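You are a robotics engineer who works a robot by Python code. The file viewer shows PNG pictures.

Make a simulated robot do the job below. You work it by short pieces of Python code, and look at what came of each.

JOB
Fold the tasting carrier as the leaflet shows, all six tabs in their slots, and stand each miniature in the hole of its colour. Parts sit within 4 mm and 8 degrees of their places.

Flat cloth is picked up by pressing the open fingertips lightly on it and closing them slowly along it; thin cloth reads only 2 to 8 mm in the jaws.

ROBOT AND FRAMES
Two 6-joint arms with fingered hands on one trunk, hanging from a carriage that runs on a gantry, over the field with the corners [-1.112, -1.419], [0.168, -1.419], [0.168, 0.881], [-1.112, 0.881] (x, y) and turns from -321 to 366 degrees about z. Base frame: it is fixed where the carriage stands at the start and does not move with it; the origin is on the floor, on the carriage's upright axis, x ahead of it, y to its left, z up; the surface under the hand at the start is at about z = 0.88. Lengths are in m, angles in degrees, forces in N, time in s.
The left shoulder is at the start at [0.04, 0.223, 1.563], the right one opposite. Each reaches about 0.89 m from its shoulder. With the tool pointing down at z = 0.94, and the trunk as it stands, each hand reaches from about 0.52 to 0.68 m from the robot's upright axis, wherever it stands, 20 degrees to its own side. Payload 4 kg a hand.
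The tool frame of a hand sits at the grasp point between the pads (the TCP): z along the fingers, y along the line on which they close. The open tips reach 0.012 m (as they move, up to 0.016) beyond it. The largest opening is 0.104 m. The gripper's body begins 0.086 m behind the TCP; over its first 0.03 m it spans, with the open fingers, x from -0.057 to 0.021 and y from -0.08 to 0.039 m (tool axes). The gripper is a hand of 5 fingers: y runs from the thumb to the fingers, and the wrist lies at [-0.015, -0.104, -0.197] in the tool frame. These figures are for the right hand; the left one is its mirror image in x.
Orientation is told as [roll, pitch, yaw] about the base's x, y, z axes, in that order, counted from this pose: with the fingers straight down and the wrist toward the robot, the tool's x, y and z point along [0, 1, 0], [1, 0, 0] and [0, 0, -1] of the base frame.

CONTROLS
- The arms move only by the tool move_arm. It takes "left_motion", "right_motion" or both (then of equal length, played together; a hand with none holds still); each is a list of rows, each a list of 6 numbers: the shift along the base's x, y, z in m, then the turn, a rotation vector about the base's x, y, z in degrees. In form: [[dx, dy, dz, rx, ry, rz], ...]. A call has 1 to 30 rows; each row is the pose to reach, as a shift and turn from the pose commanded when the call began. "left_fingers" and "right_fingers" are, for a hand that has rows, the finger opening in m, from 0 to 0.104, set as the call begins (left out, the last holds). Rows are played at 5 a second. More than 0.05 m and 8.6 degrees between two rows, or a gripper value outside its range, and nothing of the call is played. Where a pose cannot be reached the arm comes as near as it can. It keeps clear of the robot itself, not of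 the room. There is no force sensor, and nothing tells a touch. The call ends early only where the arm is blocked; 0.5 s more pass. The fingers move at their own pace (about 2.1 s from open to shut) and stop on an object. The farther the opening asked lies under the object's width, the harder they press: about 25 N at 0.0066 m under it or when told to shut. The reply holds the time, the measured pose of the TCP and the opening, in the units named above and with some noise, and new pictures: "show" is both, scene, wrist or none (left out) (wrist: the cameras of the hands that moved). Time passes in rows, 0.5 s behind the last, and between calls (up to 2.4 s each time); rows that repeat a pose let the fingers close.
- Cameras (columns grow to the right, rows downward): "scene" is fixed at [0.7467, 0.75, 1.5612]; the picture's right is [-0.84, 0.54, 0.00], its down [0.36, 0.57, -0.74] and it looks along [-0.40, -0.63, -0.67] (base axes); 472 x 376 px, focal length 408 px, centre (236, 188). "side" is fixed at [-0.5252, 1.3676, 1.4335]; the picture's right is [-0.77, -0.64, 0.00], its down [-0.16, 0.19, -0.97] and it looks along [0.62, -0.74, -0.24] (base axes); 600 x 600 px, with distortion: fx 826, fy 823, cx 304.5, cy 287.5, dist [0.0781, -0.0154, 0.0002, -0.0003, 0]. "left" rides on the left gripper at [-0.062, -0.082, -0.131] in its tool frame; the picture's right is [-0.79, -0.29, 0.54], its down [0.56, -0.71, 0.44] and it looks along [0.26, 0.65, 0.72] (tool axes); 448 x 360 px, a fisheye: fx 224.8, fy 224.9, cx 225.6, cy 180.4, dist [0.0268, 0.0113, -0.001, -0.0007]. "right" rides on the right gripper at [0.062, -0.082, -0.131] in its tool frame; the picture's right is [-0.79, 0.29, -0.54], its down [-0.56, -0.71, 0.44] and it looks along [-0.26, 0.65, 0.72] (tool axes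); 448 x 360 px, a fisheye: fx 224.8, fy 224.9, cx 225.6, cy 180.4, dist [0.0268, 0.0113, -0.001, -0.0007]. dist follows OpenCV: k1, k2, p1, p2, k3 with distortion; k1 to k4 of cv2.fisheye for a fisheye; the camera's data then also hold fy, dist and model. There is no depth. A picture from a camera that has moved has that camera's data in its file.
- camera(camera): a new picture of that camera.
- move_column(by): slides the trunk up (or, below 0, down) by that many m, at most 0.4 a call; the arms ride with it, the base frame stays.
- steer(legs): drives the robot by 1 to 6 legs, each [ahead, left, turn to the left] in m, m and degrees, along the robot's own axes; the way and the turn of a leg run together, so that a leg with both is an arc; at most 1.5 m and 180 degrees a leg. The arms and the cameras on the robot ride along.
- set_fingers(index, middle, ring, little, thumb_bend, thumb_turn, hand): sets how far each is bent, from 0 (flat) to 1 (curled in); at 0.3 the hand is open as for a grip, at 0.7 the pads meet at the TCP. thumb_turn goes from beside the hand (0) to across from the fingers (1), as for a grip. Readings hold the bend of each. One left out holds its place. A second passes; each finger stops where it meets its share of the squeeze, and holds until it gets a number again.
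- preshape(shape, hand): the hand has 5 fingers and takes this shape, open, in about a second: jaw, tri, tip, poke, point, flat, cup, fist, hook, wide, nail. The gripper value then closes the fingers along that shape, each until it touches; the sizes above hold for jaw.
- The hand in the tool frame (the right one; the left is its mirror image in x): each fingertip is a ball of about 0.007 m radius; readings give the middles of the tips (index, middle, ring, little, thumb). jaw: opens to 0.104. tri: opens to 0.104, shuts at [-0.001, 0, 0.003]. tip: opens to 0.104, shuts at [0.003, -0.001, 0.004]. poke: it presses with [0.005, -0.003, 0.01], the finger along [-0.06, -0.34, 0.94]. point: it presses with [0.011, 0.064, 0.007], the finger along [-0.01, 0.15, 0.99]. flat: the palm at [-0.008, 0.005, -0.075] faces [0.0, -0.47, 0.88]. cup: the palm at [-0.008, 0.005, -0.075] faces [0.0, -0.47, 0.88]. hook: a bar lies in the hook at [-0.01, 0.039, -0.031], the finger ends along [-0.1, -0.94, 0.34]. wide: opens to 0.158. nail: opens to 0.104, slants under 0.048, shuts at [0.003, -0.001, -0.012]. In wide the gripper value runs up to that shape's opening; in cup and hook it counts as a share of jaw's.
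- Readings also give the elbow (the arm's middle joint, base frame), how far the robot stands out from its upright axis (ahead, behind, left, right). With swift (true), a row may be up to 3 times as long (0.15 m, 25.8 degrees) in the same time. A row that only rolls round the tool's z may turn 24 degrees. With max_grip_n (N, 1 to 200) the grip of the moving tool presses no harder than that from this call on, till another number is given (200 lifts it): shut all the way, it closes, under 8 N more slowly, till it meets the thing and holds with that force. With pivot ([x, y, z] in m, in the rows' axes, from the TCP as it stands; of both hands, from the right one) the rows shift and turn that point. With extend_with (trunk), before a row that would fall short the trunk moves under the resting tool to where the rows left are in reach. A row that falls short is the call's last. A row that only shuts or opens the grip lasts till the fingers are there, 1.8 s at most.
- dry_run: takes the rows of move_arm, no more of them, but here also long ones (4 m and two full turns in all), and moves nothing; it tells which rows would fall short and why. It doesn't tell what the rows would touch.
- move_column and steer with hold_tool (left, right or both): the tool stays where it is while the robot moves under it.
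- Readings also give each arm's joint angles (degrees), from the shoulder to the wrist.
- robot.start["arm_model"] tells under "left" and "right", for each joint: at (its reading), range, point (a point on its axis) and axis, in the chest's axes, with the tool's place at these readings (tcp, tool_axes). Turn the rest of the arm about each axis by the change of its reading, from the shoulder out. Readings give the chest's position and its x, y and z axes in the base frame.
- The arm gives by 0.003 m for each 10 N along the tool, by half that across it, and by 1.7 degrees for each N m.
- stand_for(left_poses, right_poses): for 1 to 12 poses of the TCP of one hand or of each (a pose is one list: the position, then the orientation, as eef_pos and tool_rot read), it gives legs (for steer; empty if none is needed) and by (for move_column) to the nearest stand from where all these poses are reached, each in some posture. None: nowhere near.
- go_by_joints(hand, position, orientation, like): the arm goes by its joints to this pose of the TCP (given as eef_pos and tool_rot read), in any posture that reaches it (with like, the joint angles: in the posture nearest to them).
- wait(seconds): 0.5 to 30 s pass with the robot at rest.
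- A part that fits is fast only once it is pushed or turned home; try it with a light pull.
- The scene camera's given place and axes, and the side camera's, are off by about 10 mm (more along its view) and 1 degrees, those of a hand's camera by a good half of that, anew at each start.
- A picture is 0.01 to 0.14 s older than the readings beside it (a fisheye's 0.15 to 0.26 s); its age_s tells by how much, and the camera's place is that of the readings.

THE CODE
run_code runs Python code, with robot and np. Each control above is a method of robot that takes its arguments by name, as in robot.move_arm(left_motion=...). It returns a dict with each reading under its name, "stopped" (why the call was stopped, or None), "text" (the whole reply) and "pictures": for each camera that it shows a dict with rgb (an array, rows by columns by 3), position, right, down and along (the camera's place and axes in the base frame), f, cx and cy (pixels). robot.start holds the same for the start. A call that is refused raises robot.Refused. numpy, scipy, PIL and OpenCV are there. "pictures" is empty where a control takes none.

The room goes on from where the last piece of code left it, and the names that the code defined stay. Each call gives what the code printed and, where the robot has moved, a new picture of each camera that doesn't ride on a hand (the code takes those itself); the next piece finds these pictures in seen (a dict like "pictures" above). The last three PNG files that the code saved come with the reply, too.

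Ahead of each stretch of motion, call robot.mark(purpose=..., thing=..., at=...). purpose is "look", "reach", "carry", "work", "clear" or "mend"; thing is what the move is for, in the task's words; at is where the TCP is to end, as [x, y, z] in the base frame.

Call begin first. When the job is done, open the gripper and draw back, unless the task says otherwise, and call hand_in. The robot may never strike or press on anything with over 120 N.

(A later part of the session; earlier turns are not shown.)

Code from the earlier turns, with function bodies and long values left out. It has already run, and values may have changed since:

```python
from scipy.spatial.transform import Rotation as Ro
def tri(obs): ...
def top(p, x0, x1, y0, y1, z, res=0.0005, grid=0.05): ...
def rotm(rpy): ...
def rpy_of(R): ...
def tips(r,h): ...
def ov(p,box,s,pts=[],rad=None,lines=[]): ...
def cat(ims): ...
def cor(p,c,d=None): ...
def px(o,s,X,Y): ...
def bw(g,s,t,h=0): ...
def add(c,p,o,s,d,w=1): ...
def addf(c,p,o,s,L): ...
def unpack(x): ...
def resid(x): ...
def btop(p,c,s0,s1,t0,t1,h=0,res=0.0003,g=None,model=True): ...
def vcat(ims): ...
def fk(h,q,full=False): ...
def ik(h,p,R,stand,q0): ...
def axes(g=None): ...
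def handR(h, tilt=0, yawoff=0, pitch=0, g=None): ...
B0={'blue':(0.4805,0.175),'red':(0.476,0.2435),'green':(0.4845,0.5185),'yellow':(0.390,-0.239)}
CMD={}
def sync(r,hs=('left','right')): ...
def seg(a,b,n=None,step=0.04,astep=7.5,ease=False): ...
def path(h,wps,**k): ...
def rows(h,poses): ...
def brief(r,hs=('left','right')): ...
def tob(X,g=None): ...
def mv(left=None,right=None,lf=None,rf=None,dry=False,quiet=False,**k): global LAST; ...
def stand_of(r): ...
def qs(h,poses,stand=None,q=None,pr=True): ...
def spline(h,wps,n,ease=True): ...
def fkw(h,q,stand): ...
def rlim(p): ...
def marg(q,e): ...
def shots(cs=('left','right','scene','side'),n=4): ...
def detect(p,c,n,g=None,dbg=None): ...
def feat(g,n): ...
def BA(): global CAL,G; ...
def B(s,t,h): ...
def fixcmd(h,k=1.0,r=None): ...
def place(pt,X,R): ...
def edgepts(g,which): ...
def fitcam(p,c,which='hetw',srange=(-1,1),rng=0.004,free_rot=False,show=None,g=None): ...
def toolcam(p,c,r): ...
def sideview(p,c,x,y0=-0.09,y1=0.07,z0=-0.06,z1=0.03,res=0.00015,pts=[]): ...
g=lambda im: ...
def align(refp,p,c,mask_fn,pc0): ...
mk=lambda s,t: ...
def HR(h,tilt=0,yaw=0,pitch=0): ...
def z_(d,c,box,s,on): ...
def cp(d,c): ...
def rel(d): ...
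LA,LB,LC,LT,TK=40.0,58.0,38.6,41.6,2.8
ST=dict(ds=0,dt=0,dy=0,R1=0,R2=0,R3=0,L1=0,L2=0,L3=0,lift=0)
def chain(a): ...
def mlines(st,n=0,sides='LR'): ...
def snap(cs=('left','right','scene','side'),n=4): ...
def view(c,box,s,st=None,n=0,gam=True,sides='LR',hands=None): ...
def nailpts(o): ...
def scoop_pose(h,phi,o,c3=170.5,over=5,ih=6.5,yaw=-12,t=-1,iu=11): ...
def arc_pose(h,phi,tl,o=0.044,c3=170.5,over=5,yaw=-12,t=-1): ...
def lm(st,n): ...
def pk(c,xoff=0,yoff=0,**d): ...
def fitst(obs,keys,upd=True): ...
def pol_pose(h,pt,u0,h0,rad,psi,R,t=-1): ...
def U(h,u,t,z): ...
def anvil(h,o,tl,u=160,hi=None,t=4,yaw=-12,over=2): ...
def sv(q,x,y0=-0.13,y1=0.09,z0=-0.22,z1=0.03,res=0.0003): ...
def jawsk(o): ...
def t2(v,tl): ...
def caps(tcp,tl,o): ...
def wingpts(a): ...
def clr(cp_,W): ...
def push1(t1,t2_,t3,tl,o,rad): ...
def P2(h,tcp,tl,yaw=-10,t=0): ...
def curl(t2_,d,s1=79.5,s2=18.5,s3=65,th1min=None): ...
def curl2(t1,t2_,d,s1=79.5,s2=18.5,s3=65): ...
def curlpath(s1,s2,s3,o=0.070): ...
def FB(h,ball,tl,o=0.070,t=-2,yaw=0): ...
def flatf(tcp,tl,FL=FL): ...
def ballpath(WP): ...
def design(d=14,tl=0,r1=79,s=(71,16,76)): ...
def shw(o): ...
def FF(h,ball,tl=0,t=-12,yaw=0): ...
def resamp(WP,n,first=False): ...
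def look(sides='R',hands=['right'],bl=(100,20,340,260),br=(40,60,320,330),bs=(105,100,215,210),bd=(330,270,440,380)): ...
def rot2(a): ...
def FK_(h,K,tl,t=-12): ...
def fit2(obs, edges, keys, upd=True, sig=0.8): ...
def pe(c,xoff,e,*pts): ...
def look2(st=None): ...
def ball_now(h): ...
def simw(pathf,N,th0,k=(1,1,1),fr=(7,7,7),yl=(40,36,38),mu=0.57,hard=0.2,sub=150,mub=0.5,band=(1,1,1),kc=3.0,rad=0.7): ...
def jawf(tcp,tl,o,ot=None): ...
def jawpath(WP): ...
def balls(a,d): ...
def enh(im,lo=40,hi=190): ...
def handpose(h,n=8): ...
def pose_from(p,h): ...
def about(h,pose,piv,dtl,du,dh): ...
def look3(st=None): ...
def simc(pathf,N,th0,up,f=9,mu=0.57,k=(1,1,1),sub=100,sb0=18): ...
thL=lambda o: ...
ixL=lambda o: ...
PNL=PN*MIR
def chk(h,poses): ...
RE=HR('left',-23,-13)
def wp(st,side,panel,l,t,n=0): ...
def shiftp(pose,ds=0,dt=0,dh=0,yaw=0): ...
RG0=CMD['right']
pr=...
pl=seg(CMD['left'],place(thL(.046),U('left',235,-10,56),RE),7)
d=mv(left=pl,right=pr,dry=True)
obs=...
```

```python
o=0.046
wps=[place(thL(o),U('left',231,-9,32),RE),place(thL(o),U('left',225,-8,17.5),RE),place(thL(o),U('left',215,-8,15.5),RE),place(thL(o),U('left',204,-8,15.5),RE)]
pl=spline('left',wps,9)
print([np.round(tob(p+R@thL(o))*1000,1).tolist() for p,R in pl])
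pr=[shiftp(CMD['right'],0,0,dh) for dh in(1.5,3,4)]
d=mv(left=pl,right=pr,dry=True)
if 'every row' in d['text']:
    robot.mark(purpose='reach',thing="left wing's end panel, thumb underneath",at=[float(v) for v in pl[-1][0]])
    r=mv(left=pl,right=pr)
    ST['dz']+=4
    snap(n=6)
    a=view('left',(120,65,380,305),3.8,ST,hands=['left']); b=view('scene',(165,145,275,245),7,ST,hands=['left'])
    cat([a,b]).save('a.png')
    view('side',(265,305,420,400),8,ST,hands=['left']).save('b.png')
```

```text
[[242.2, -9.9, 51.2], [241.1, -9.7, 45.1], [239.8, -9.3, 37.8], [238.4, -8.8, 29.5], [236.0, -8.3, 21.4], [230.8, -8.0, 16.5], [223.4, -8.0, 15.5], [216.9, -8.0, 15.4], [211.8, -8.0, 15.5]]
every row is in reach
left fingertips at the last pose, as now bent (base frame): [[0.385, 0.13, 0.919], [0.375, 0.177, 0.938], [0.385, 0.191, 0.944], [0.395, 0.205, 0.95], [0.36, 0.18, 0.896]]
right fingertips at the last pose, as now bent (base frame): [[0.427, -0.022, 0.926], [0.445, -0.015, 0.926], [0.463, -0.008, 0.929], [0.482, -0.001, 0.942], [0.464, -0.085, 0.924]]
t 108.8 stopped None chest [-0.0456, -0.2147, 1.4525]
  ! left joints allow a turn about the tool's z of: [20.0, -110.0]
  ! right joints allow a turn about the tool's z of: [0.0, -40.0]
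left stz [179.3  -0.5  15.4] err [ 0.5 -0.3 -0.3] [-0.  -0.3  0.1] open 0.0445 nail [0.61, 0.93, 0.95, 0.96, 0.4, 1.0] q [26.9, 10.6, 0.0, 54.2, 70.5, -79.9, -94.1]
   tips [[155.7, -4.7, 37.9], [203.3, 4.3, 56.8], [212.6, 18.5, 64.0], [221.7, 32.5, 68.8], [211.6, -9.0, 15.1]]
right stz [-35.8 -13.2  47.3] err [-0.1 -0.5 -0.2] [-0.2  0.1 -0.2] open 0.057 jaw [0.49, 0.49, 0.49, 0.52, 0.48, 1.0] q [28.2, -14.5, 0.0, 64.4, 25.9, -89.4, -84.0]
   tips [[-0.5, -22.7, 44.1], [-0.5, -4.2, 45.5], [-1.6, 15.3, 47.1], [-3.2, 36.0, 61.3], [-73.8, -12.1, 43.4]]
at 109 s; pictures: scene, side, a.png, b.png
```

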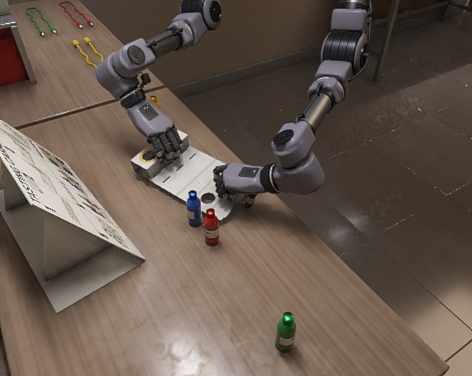

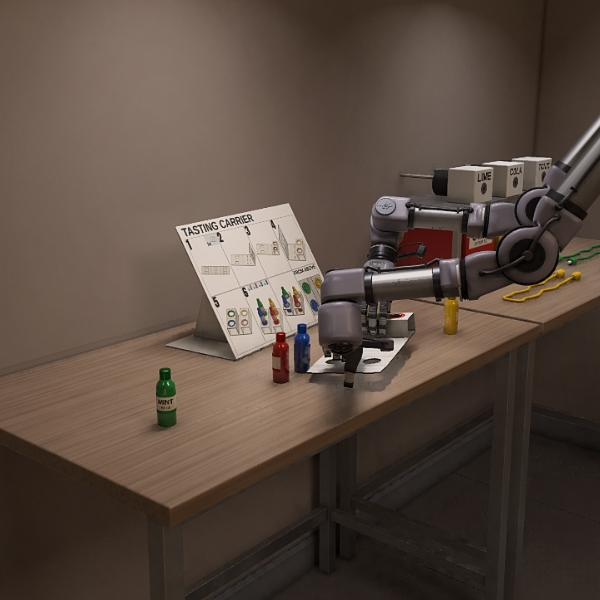

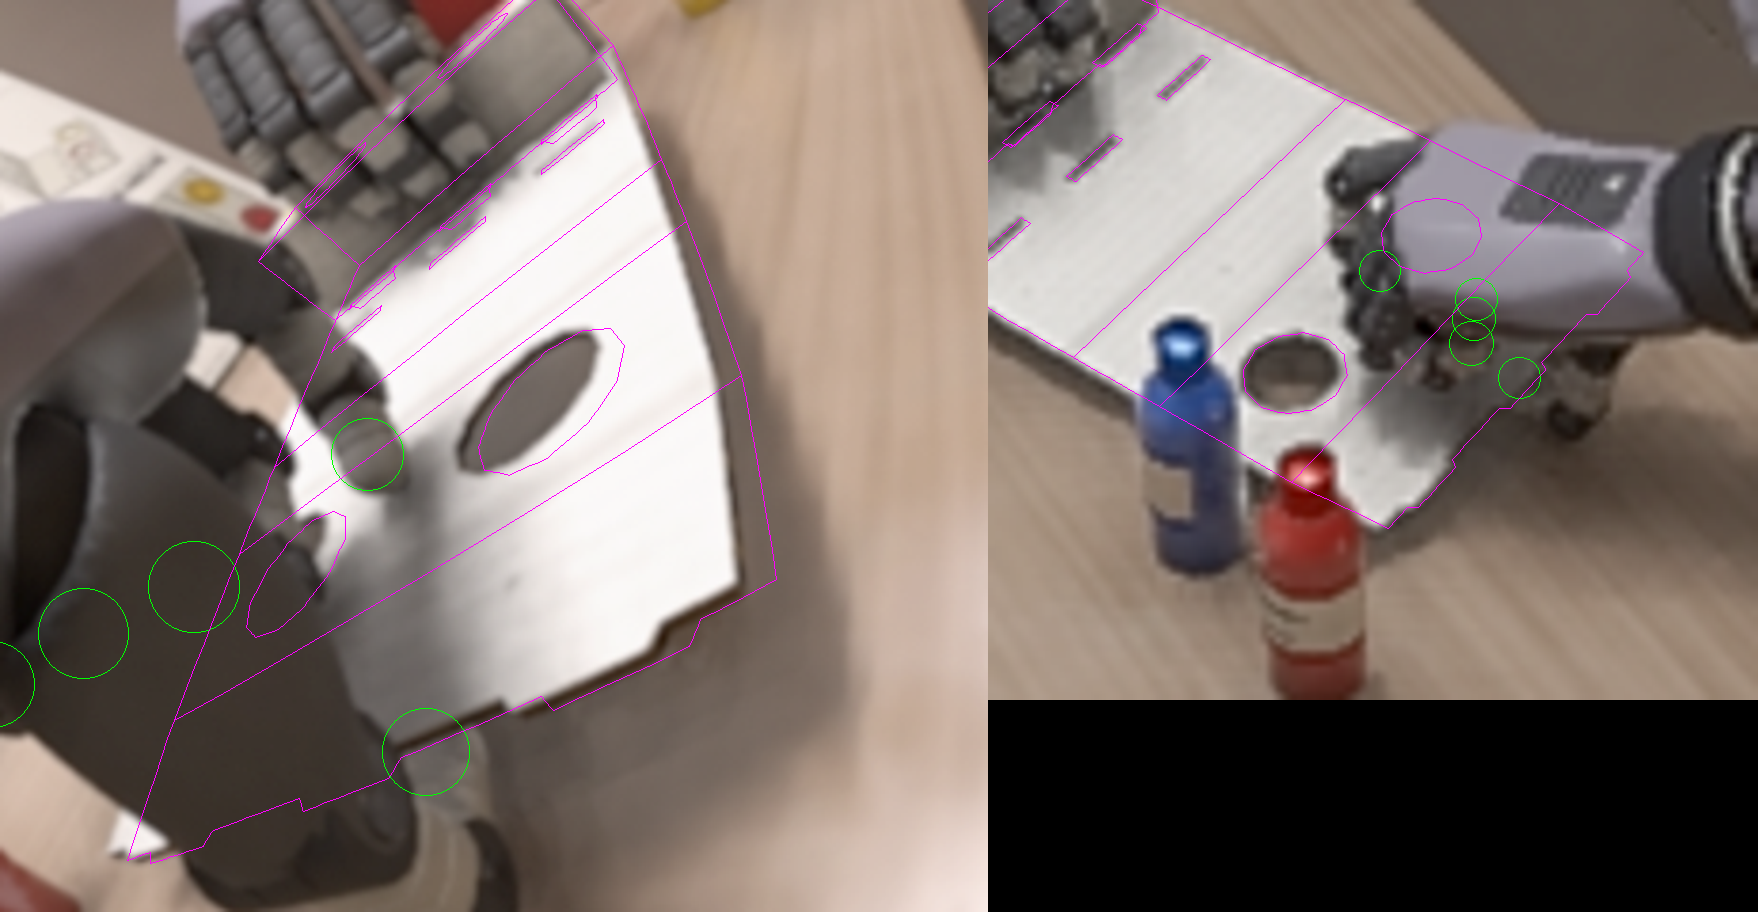

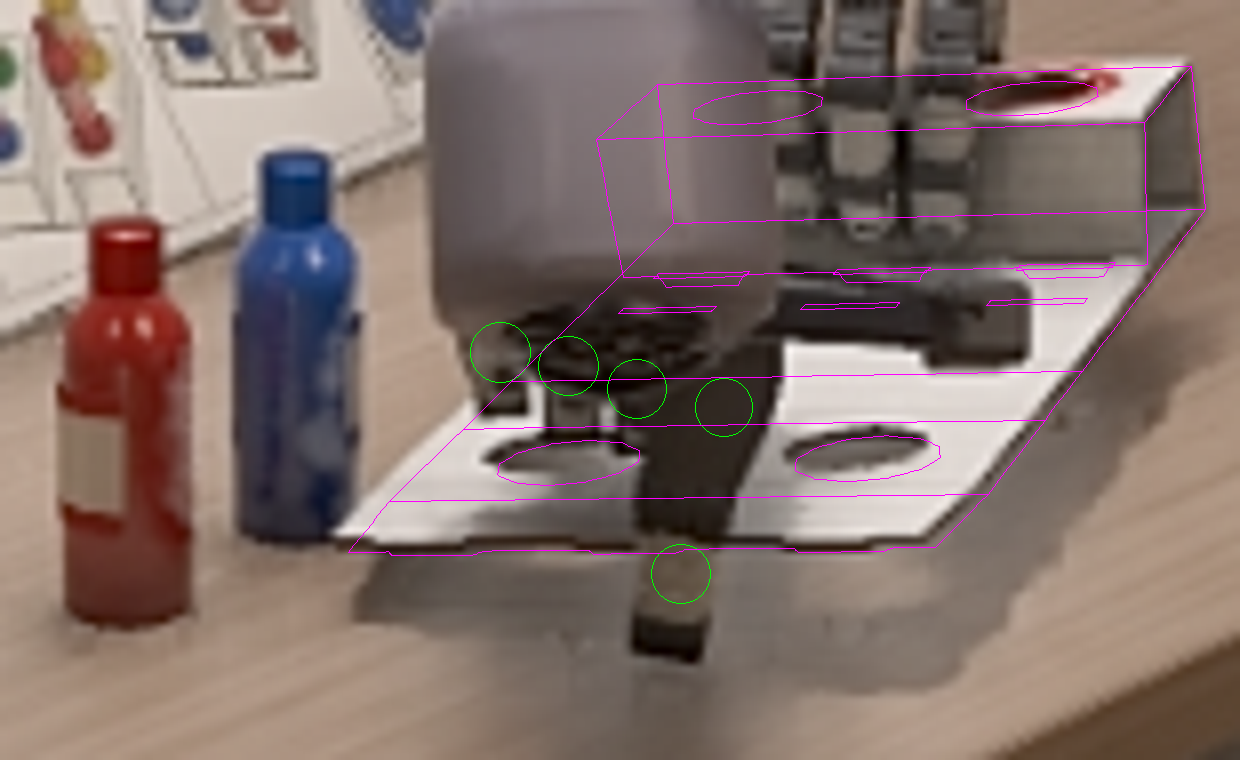

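```python
tgR=shiftp(RG0,0,-8,-1.2,3.2)
pr=seg(CMD['right'],tgR,7,ease=True)
pl=[CMD['left']]+seg(CMD['left'],place(thL(o),U('left',204,-9,9),HR('left',-13,-12)),6,ease=True)
d=mv(left=pl,right=pr,dry=True)
if 'every row' in d['text']:
    robot.mark(purpose='carry',thing='carrier blank: set it down on the table',at=[float(v) for v in tgR[0]])
    r=mv(left=pl,right=pr)
    ST.update(dz=0,pi=0,ro=0,dt=-3,dy=0,L1=5,L2=2,L3=1)
    snap(n=6)
    a=view('left',(120,65,380,305),3.8,None); b=view('scene',(125,135,275,250),6,None)
    cat([a,b]).save('a.png')
    view('side',(265,305,420,400),8,None).save('b.png')
```

```text
every row is in reach
left fingertips at the last pose, as now bent (base frame): [[0.385, 0.127, 0.902], [0.378, 0.171, 0.929], [0.389, 0.184, 0.936], [0.4, 0.197, 0.942], [0.359, 0.18, 0.89]]
right fingertips at the last pose, as now bent (base frame): [[0.426, -0.023, 0.892], [0.443, -0.015, 0.892], [0.461, -0.008, 0.895], [0.481, -0.001, 0.909], [0.466, -0.085, 0.89]]
t 110.7 stopped None chest [-0.0455, -0.2146, 1.4525]
  ! left joints allow a turn about the tool's z of: [20.0, -100.0]
  ! right joints allow a turn about the tool's z of: [10.0, -20.0]
left stz [178.8  -3.    2.1] err [-0.4 -1.1 -1.2] [ 0.2 -0.2  0. ] open 0.0442 nail [0.61, 0.93, 0.95, 0.96, 0.4, 1.0] q [26.3, 6.9, 0.0, 58.1, 56.5, -79.9, -88.8]
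   tips [[151.7, -6.8, 20.3], [195.2, 3.8, 46.8], [202.9, 18.5, 54.9], [210.9, 32.8, 60.7], [210.8, -10.8, 7.8]]
right stz [-35.  -11.8  14. ] err [0.7 1.  0.2] [0.2 0.3 0.1] open 0.057 jaw [0.48, 0.49, 0.49, 0.51, 0.48, 1.0] q [31.0, -13.3, 0.0, 53.9, 28.0, -84.0, -89.2]
   tips [[-0.1, -22.7, 11.1], [0.7, -4.2, 12.4], [0.3, 15.4, 14.1], [-0.2, 35.9, 26.7], [-72.1, -9.5, 10.0]]
at 111 s; pictures: scene, side, a.png, b.png
```

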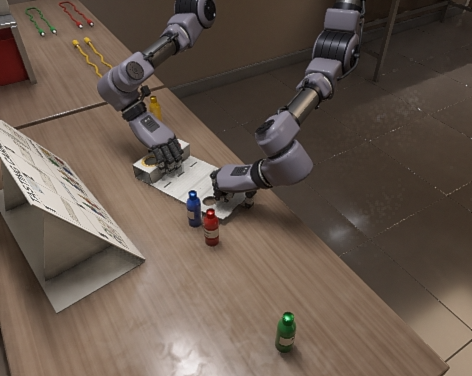

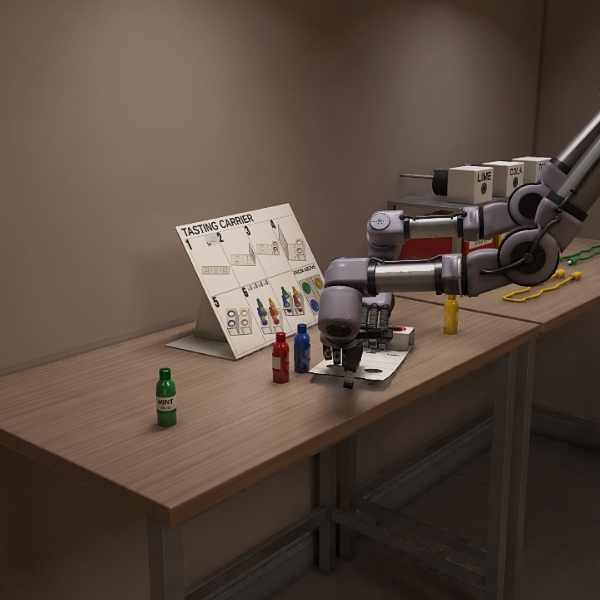

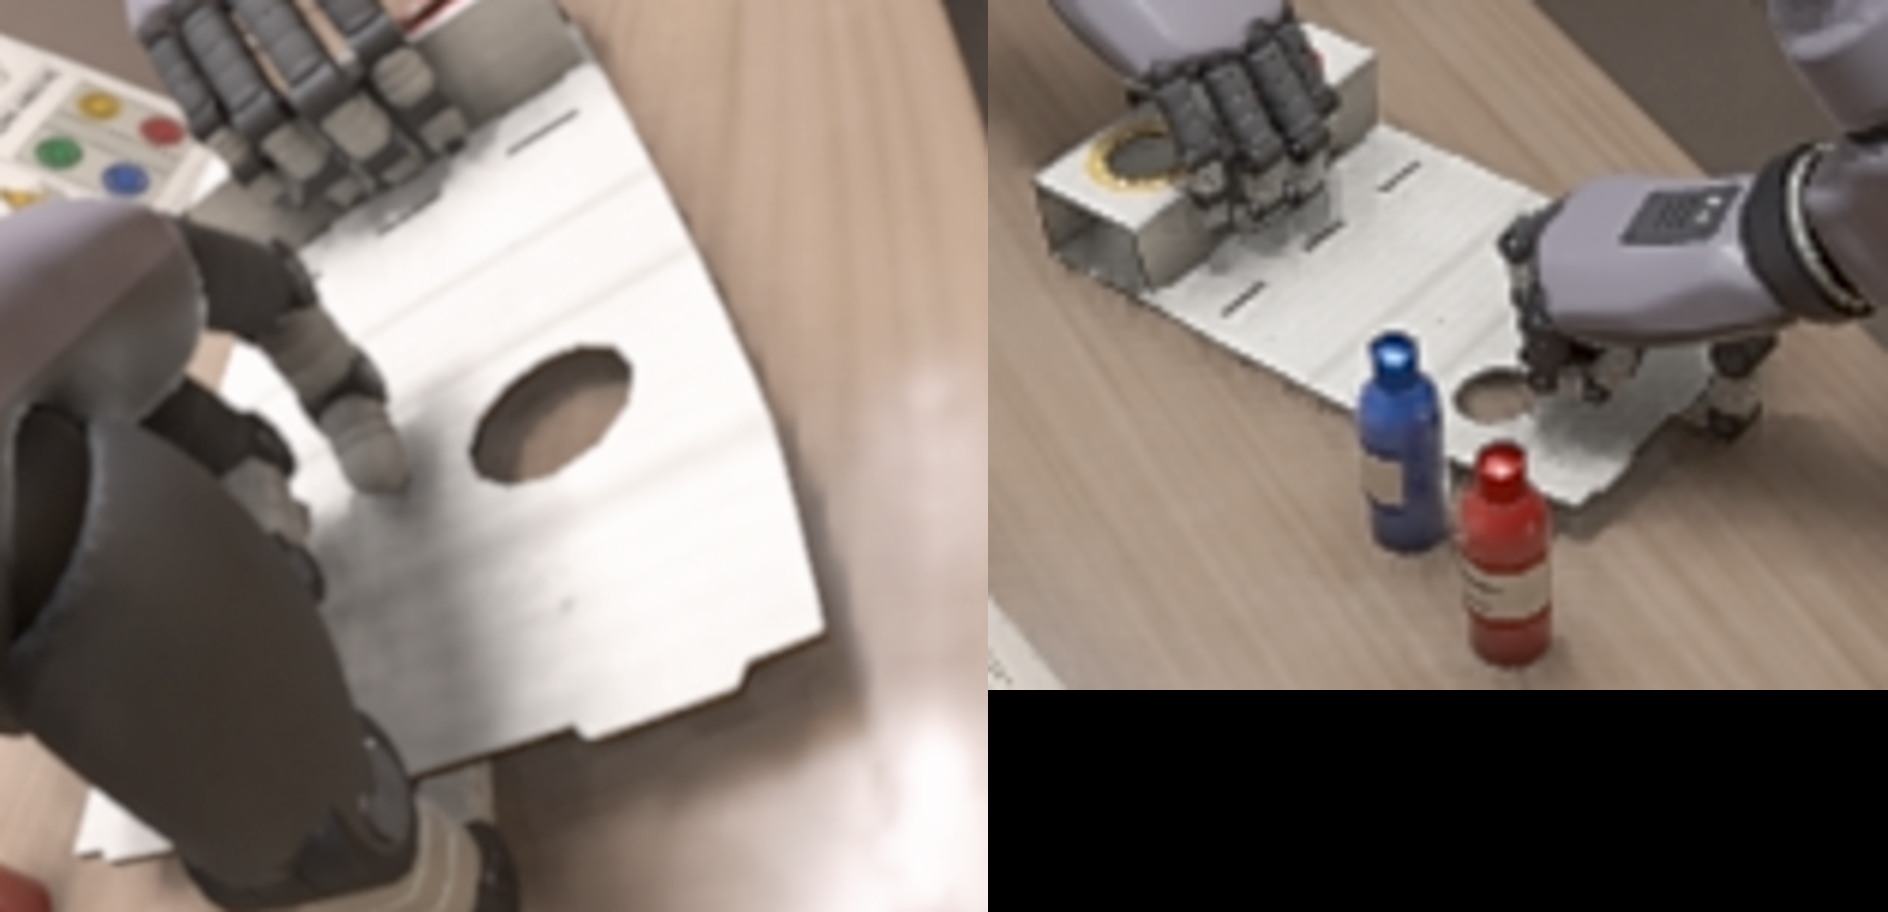

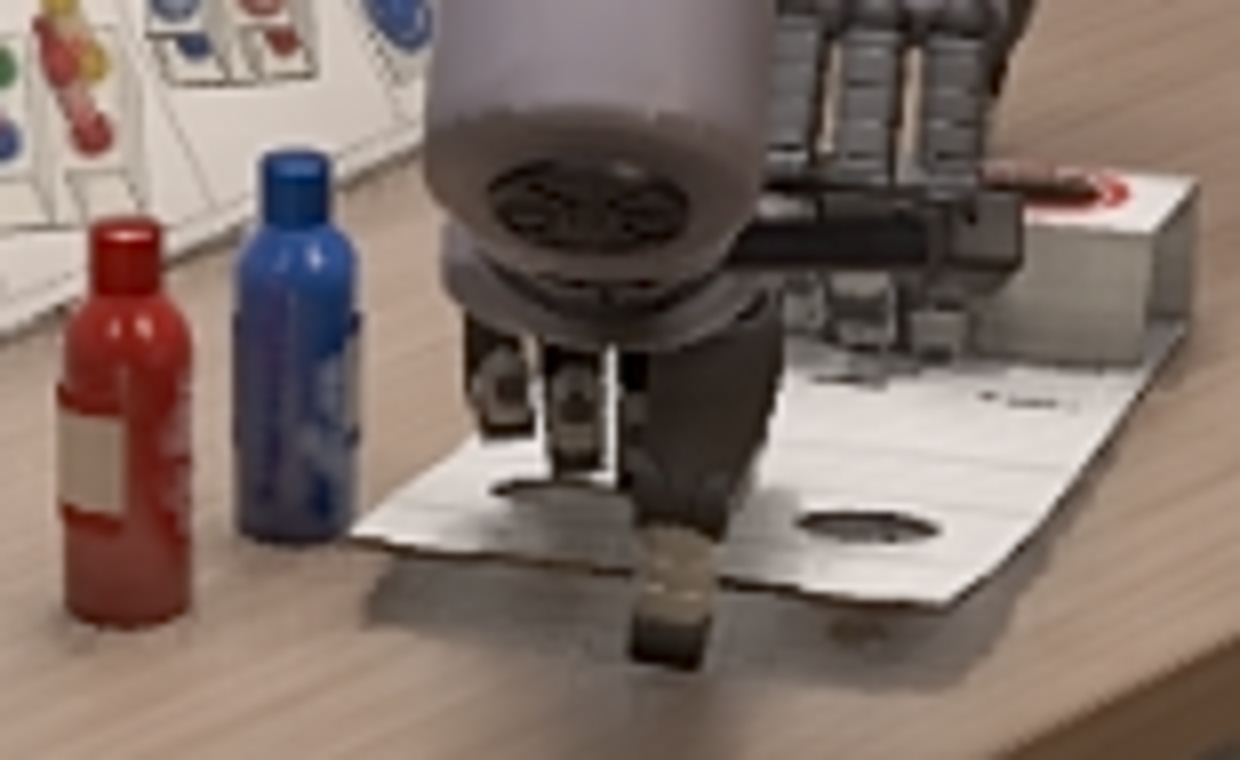

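```python
obs=pk('left',0,h_L_N=(553,416),e_L_N=(825,628),s_L_N=(543,132),s_L_M=(410,215))+pk('scene',988,h_L_F=(1495,395),e_L_F=(1577,503),s_L_N=(1399,177),s_L_M=(1323,237),s_L_F=(1244,298),c2_R_F_o=(1033,178),c3_R_N_m=(1377,52),c3_R_F_m=(1138,232))+pk('side',0,h_L_N=(868,525),e_L_F=(350,533),e_L_N=(945,601),s_L_N=(1030,402),c3_R_N_m=(1152,236),c2_R_N_o=(1197,177))
fit2(obs,[],['ds','dt','dy','dz','pi','ro','L1','L2','L3'])
T0=-8
pA=[place(thL(.026),U('left',201,T0-1,8),HR('left',-9,-12))]
pB=[anvil('left',0.022,12,t=T0+3)]
pC=[place(PNL,U('left',174,T0+2,17),HR('left',23,-12)),place(PNL,U('left',164,T0+2,21),HR('left',34,-10))]
pD=[]
for a in np.linspace(29,65,9):
    k=(a-25.6)/39.4; rho=61.2-1.5*k; f=np.radians(a)
    pD.append(place(PNL,U('left',114+rho*np.cos(f)-5.2,T0+2,-1.4+rho*np.sin(f)-4+0.5*k),HR('left',34,-10+5*k)))
mv(left=pA+pB+pC+pD,dry=True); qs('left',pB+pC+pD[-1:]);
```

```text
{'ds': (9.9, 0.8), 'dt': (-3.3, 0.4), 'dy': (-0.5, 0.1), 'dz': (2.8, 0.6), 'pi': (1.4, 0.8), 'ro': (0.1, 0.3), 'L1': (9.0, 3.5), 'L2': (-13.5, 8.0), 'L3': (18.1, 7.5)} rms 0.46 [ 0.9 -0.2  0.5] edge res []
L [[74.0, -1.4], [113.5, 4.9], [171.3, 0.3], [211.8, 10.1]]
left hand would fall short: row 13 (row 13: the arm would meet the robot's body; short by 0.004 m and 0.0 degrees; the last pose is in reach with the trunk moved by 0.05 m; with extend_with the robot looks for a place from which the rows are in reach)
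left fingertips at the last pose, as now bent (base frame): [[0.394, 0.095, 0.912], [0.407, 0.11, 0.96], [0.422, 0.116, 0.968], [0.437, 0.122, 0.976], [0.378, 0.142, 0.947]]
[ 27.  -3.  61.  22. -83. -78.] 0.0
[ 29.  -8.  59.   7. -84. -75.] 0.0
[ 31. -13.  52.  -8. -83. -72.] 0.0
[ 31. -17.  56. -11. -87. -76.] 0.0
at 111 s; pictures: scene, side
```

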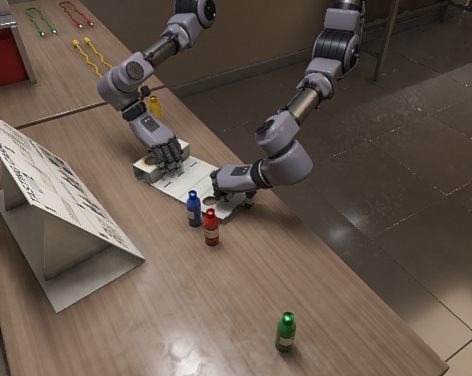

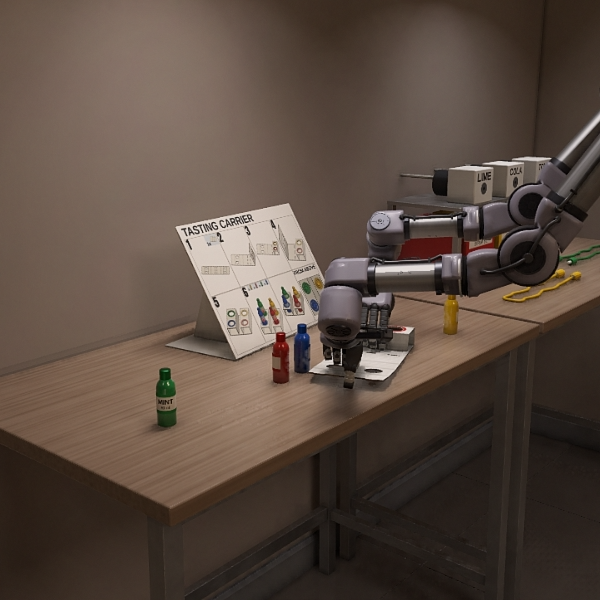

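```python
ST.update(ds=8.6,dt=-3.3,dy=-0.5,dz=0.2,pi=0,ro=0)
pA=place(thL(.023),U('left',200,T0-1,8.5),HR('left',-8,-12)); pB=anvil('left',0.023,12,t=T0+3)
pl=path('left',[pA],n=2)+seg(pA,pB,6)
robot.mark(purpose='work',thing='left wing: fold the end panel up at the outer crease',at=[float(v) for v in place(PNL,U('left',164,T0+2,21),HR('left',34,-10))[0]])
r=mv(left=pl,lf=0.023)
pl=path('left',[place(PNL,U('left',174,T0+2,17),HR('left',23,-12))],n=4)
r=mv(left=pl,lf=0.013,max_grip_n=12)
ST.update(L1=0,L2=2,L3=60)
snap(n=6)
def lookL(st=None,bl=(120,65,380,305),br=(130,30,310,200),bs=(150,140,275,250),bd=(265,305,420,400),hands=['left']):
    a=view('left',bl,900/(bl[3]-bl[1]),st,hands=hands,sides='L'); b=view('right',br,850/(br[2]-br[0]),st,hands=hands,sides='L')
    cat([a,b]).save('a.png')
    a=view('scene',bs,850/(bs[2]-bs[0]),st,hands=hands,sides='L'); b=view('side',bd,1000/(bd[2]-bd[0]),st,hands=hands,sides='L')
    cat([a,b]).save('b.png')
lookL(ST)
```

```text
t 112.7 stopped None chest [-0.0456, -0.2147, 1.4525]
  ! left joints allow a turn about the tool's z of: [30.0, -50.0]
left stz [189.7  -1.1  -0.3] err [ 1.   0.2 -1.2] [-0.2 -0.2  0. ] open 0.0095 nail [0.78, 0.98, 1.0, 1.0, 0.5, 1.0] q [27.6, -2.7, 0.0, 60.7, 22.3, -82.8, -78.5]
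   tips [[180.9, -5.1, 17.3], [184.6, 9.9, 54.1], [190.4, 26.4, 62.7], [193.7, 40.9, 68.0], [202.2, -4.5, 14.5]]
t 114.0 stopped None chest [-0.0453, -0.2145, 1.4525]
  ! left joints allow a turn about the tool's z of: [30.0, -30.0]
left stz [189.4  -1.4   5.3] err [2.1 2.5 0.7] [-0.1 -0.7  0. ] open 0.0106 nail [0.74, 0.93, 0.95, 0.96, 0.5, 1.0] q [28.5, -7.5, 0.0, 59.0, 7.3, -83.3, -75.0]
   tips [[173.4, -4.7, 11.8], [177.2, 11.1, 51.2], [180.8, 26.2, 60.0], [183.8, 42.5, 66.6], [197.4, -3.6, 22.7]]
at 115 s; pictures: scene, side, a.png, b.png
```

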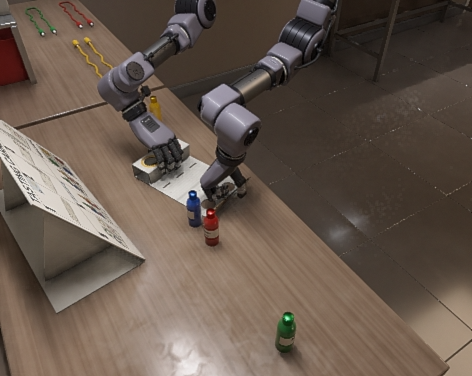

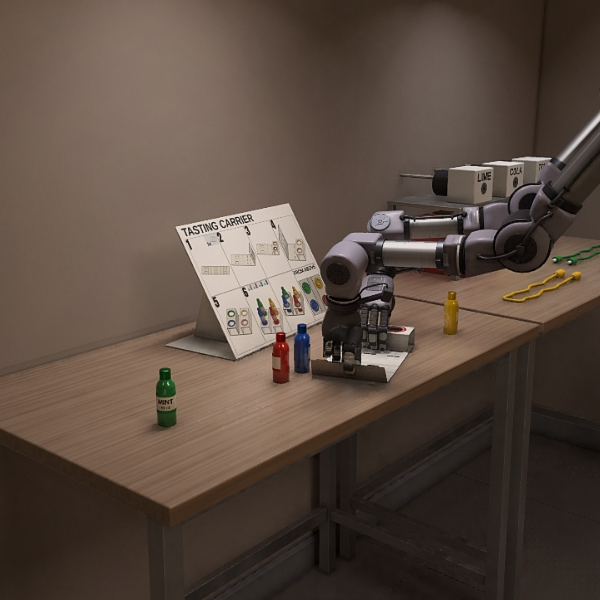

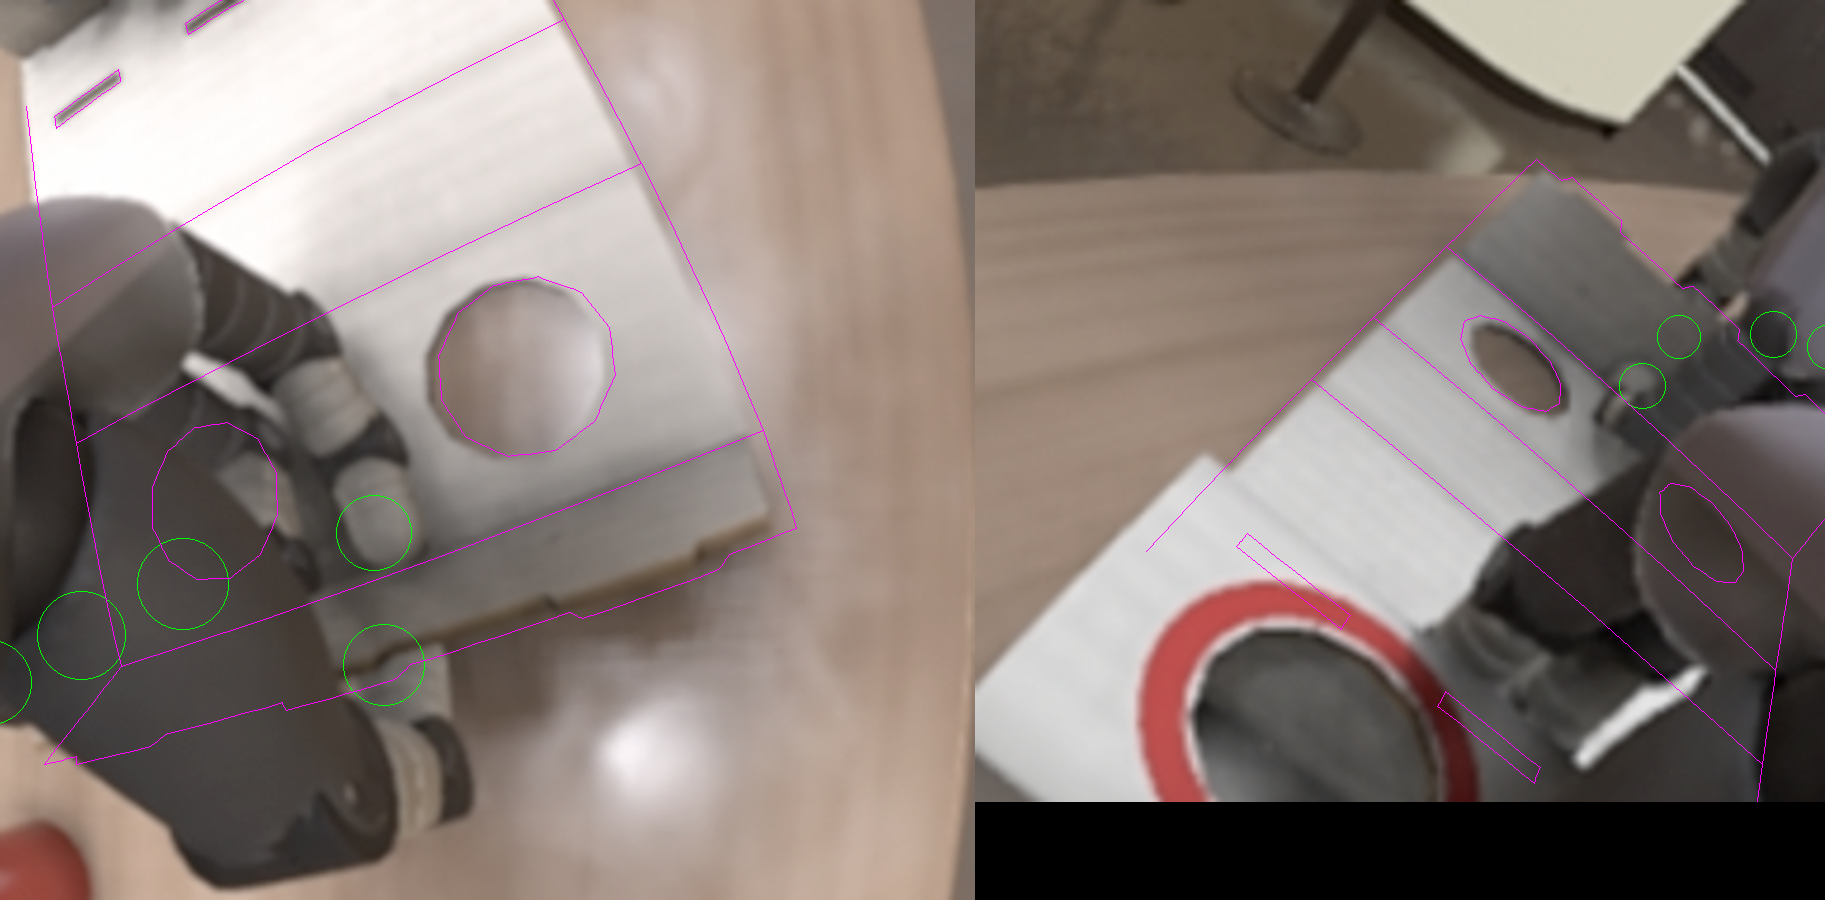

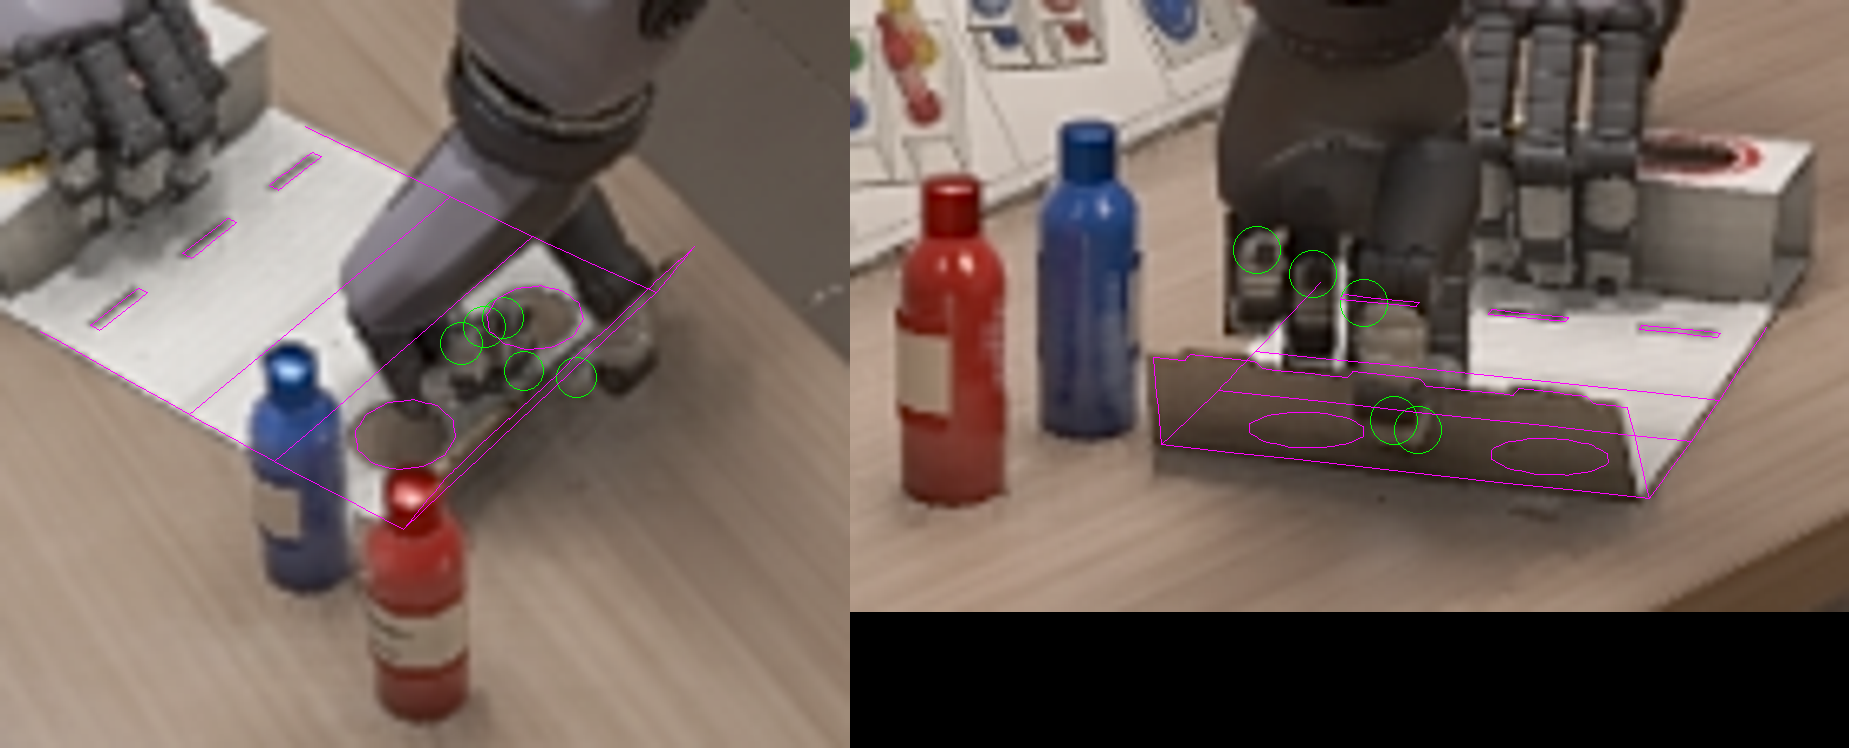

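```python
pl=path('left',[place(PNL,U('left',164,T0+3,21),HR('left',34,-10))],n=5)
r=mv(left=pl,lf=0.0)
ST.update(L1=3,L2=8,L3=86,dy=-1.2)
snap(n=6); lookL(None)
```

```text
t 115.8 stopped None chest [-0.0458, -0.2151, 1.452]
  ! left joints allow a turn about the tool's z of: [20.0, -10.0]
left stz [180.2  -2.5   8.2] err [ 0.8  0.7 -1.4] [-0.4 -0.3  0. ] open 0.0055 nail [0.76, 0.99, 1.0, 1.0, 0.51, 1.0] q [31.5, -12.5, 0.0, 51.1, -7.3, -82.2, -72.5]
   tips [[166.1, -6.0, 16.8], [153.7, 12.1, 56.4], [155.1, 29.5, 65.6], [158.5, 44.4, 70.0], [182.0, -2.8, 25.9]]
at 116 s; pictures: scene, side, a.png, b.png
```

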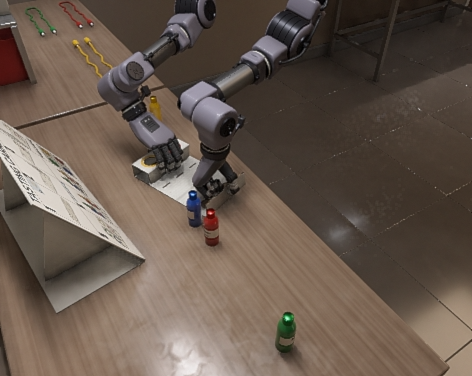

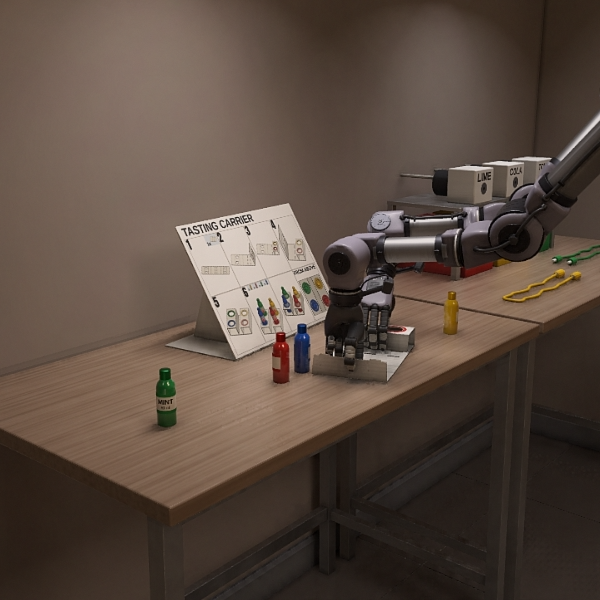

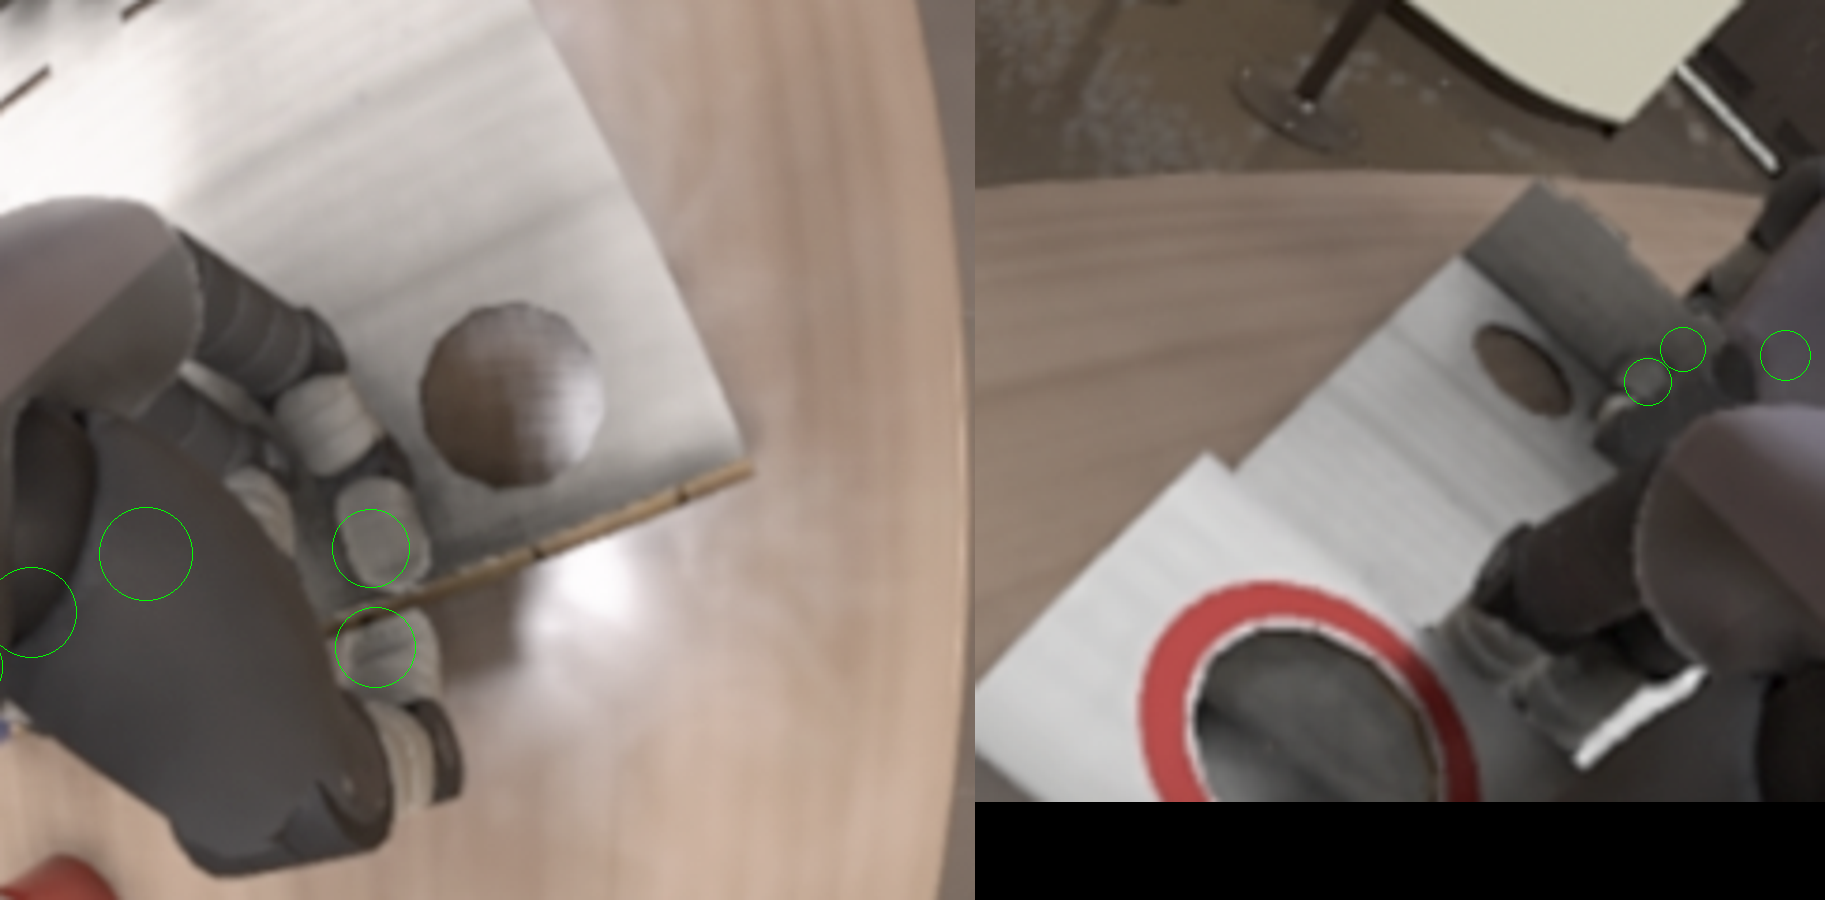

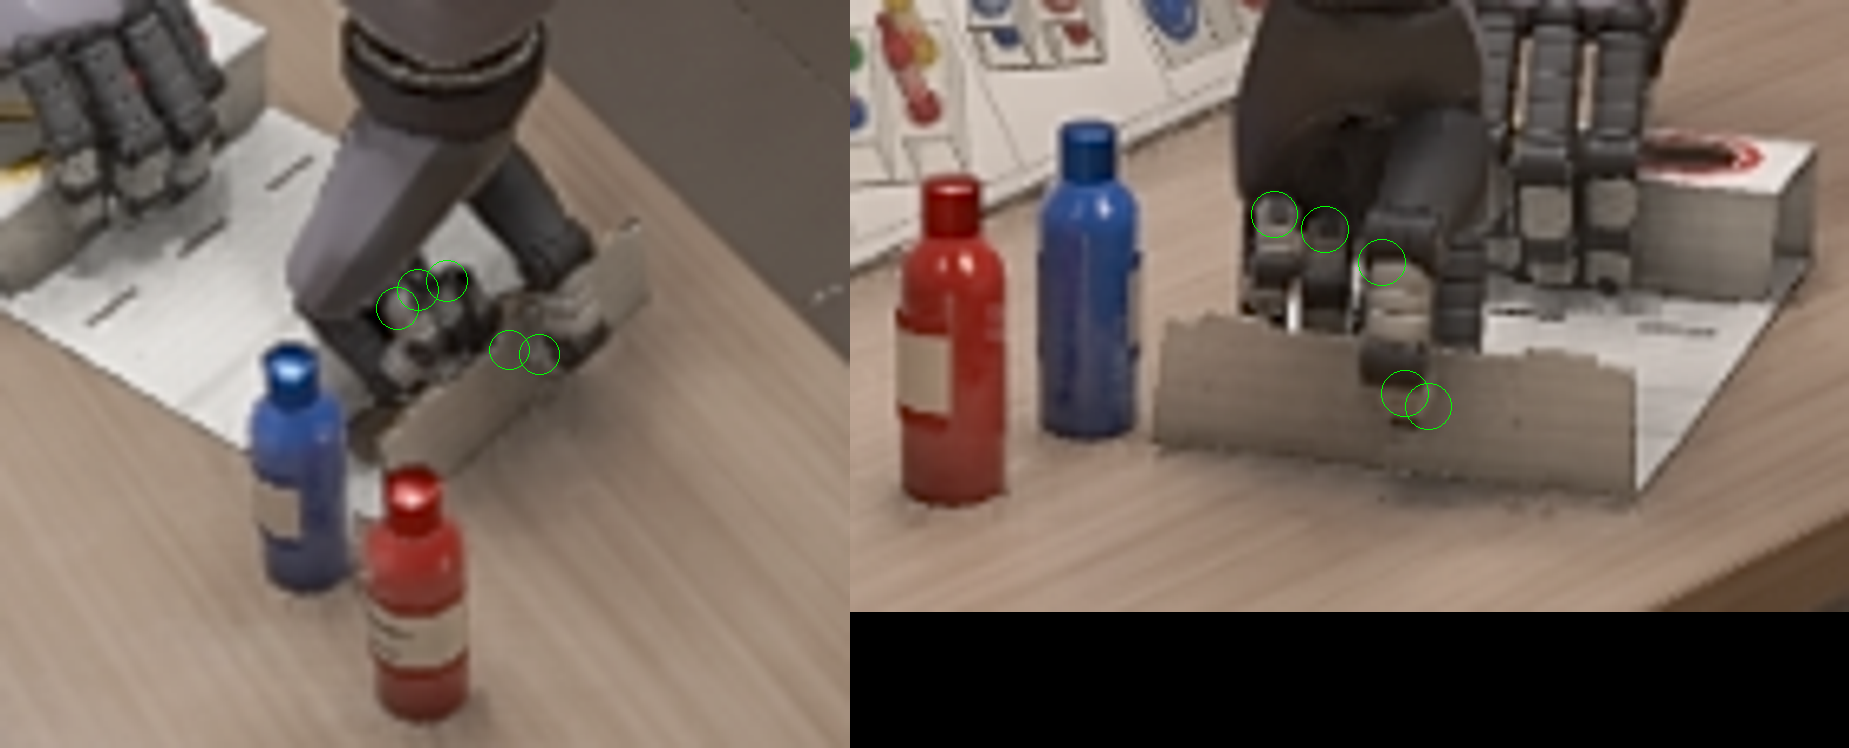

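```python
obs=pk('left',0,h_L_N=(511,396),e_L_N_m=(752,466),t_L_N_m=(612,522))+pk('scene',0,s_L_N=(289,172),s_L_M=(200,238),s_L_F=(112,305),c3_L_N_o=(650,295),e_L_N_m=(642,218))+pk('side',850,c3_L_F_o=(1155,442),c3_L_N_o=(1636,495),e_L_F_m=(1168,322),e_L_N_m=(1636,372),s_L_N=(1678,328),c3_R_N_m=(1780,196))+pk('right',975,h_L_N=(1523,370),c3_L_N=(1461,257),e_L_N_m=(1538,178))
fit2(obs,[],['ds','dt','dy','L1','L2','L3'])
cur=tob(CMD['left'][0]+CMD['left'][1]@PNL)*1000; print(cur, cur[0]-ST['ds'])
pD=[]
for a in np.linspace(29,65,9):
    k=(a-25.6)/39.4; rho=61.2-1.5*k; f=np.radians(a)
    pD.append(place(PNL,U('left',114+rho*np.cos(f)-5.2,T0+4,-1.4+rho*np.sin(f)-4+0.5*k),HR('left',34-2*k*k,-10+5*k)))
print([np.round(tob(p+R@PNL)*1000,1).tolist() for p,R in pD])
mv(left=pD,dry=True);
```

```text
{'ds': (6.2, 0.6), 'dt': (-2.6, 0.6), 'dy': (-1.3, 0.2), 'L1': (-1.5, 3.7), 'L2': (4.0, 6.3), 'L3': (91.8, 2.8)} rms 0.61 [-0.7 -0.  -0.3  0.7  0.5  0.2] edge res []
L [[74.0, -1.4], [114.0, -2.4], [171.9, 0.1], [168.8, 41.6]]
[172.6  -5.   21. ] 166.44962219499044
[[168.4, -4.0, 24.3], [165.7, -4.0, 28.3], [162.8, -4.0, 32.1], [159.6, -4.0, 35.7], [156.1, -4.0, 39.0], [152.4, -4.0, 42.1], [148.5, -4.0, 44.8], [144.4, -4.0, 47.2], [140.2, -4.0, 49.2]]
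every row is in reach
left fingertips at the last pose, as now bent (base frame): [[0.391, 0.109, 0.927], [0.412, 0.104, 0.967], [0.428, 0.11, 0.976], [0.441, 0.117, 0.981], [0.39, 0.125, 0.936]]
at 116 s; pictures: scene, side
```

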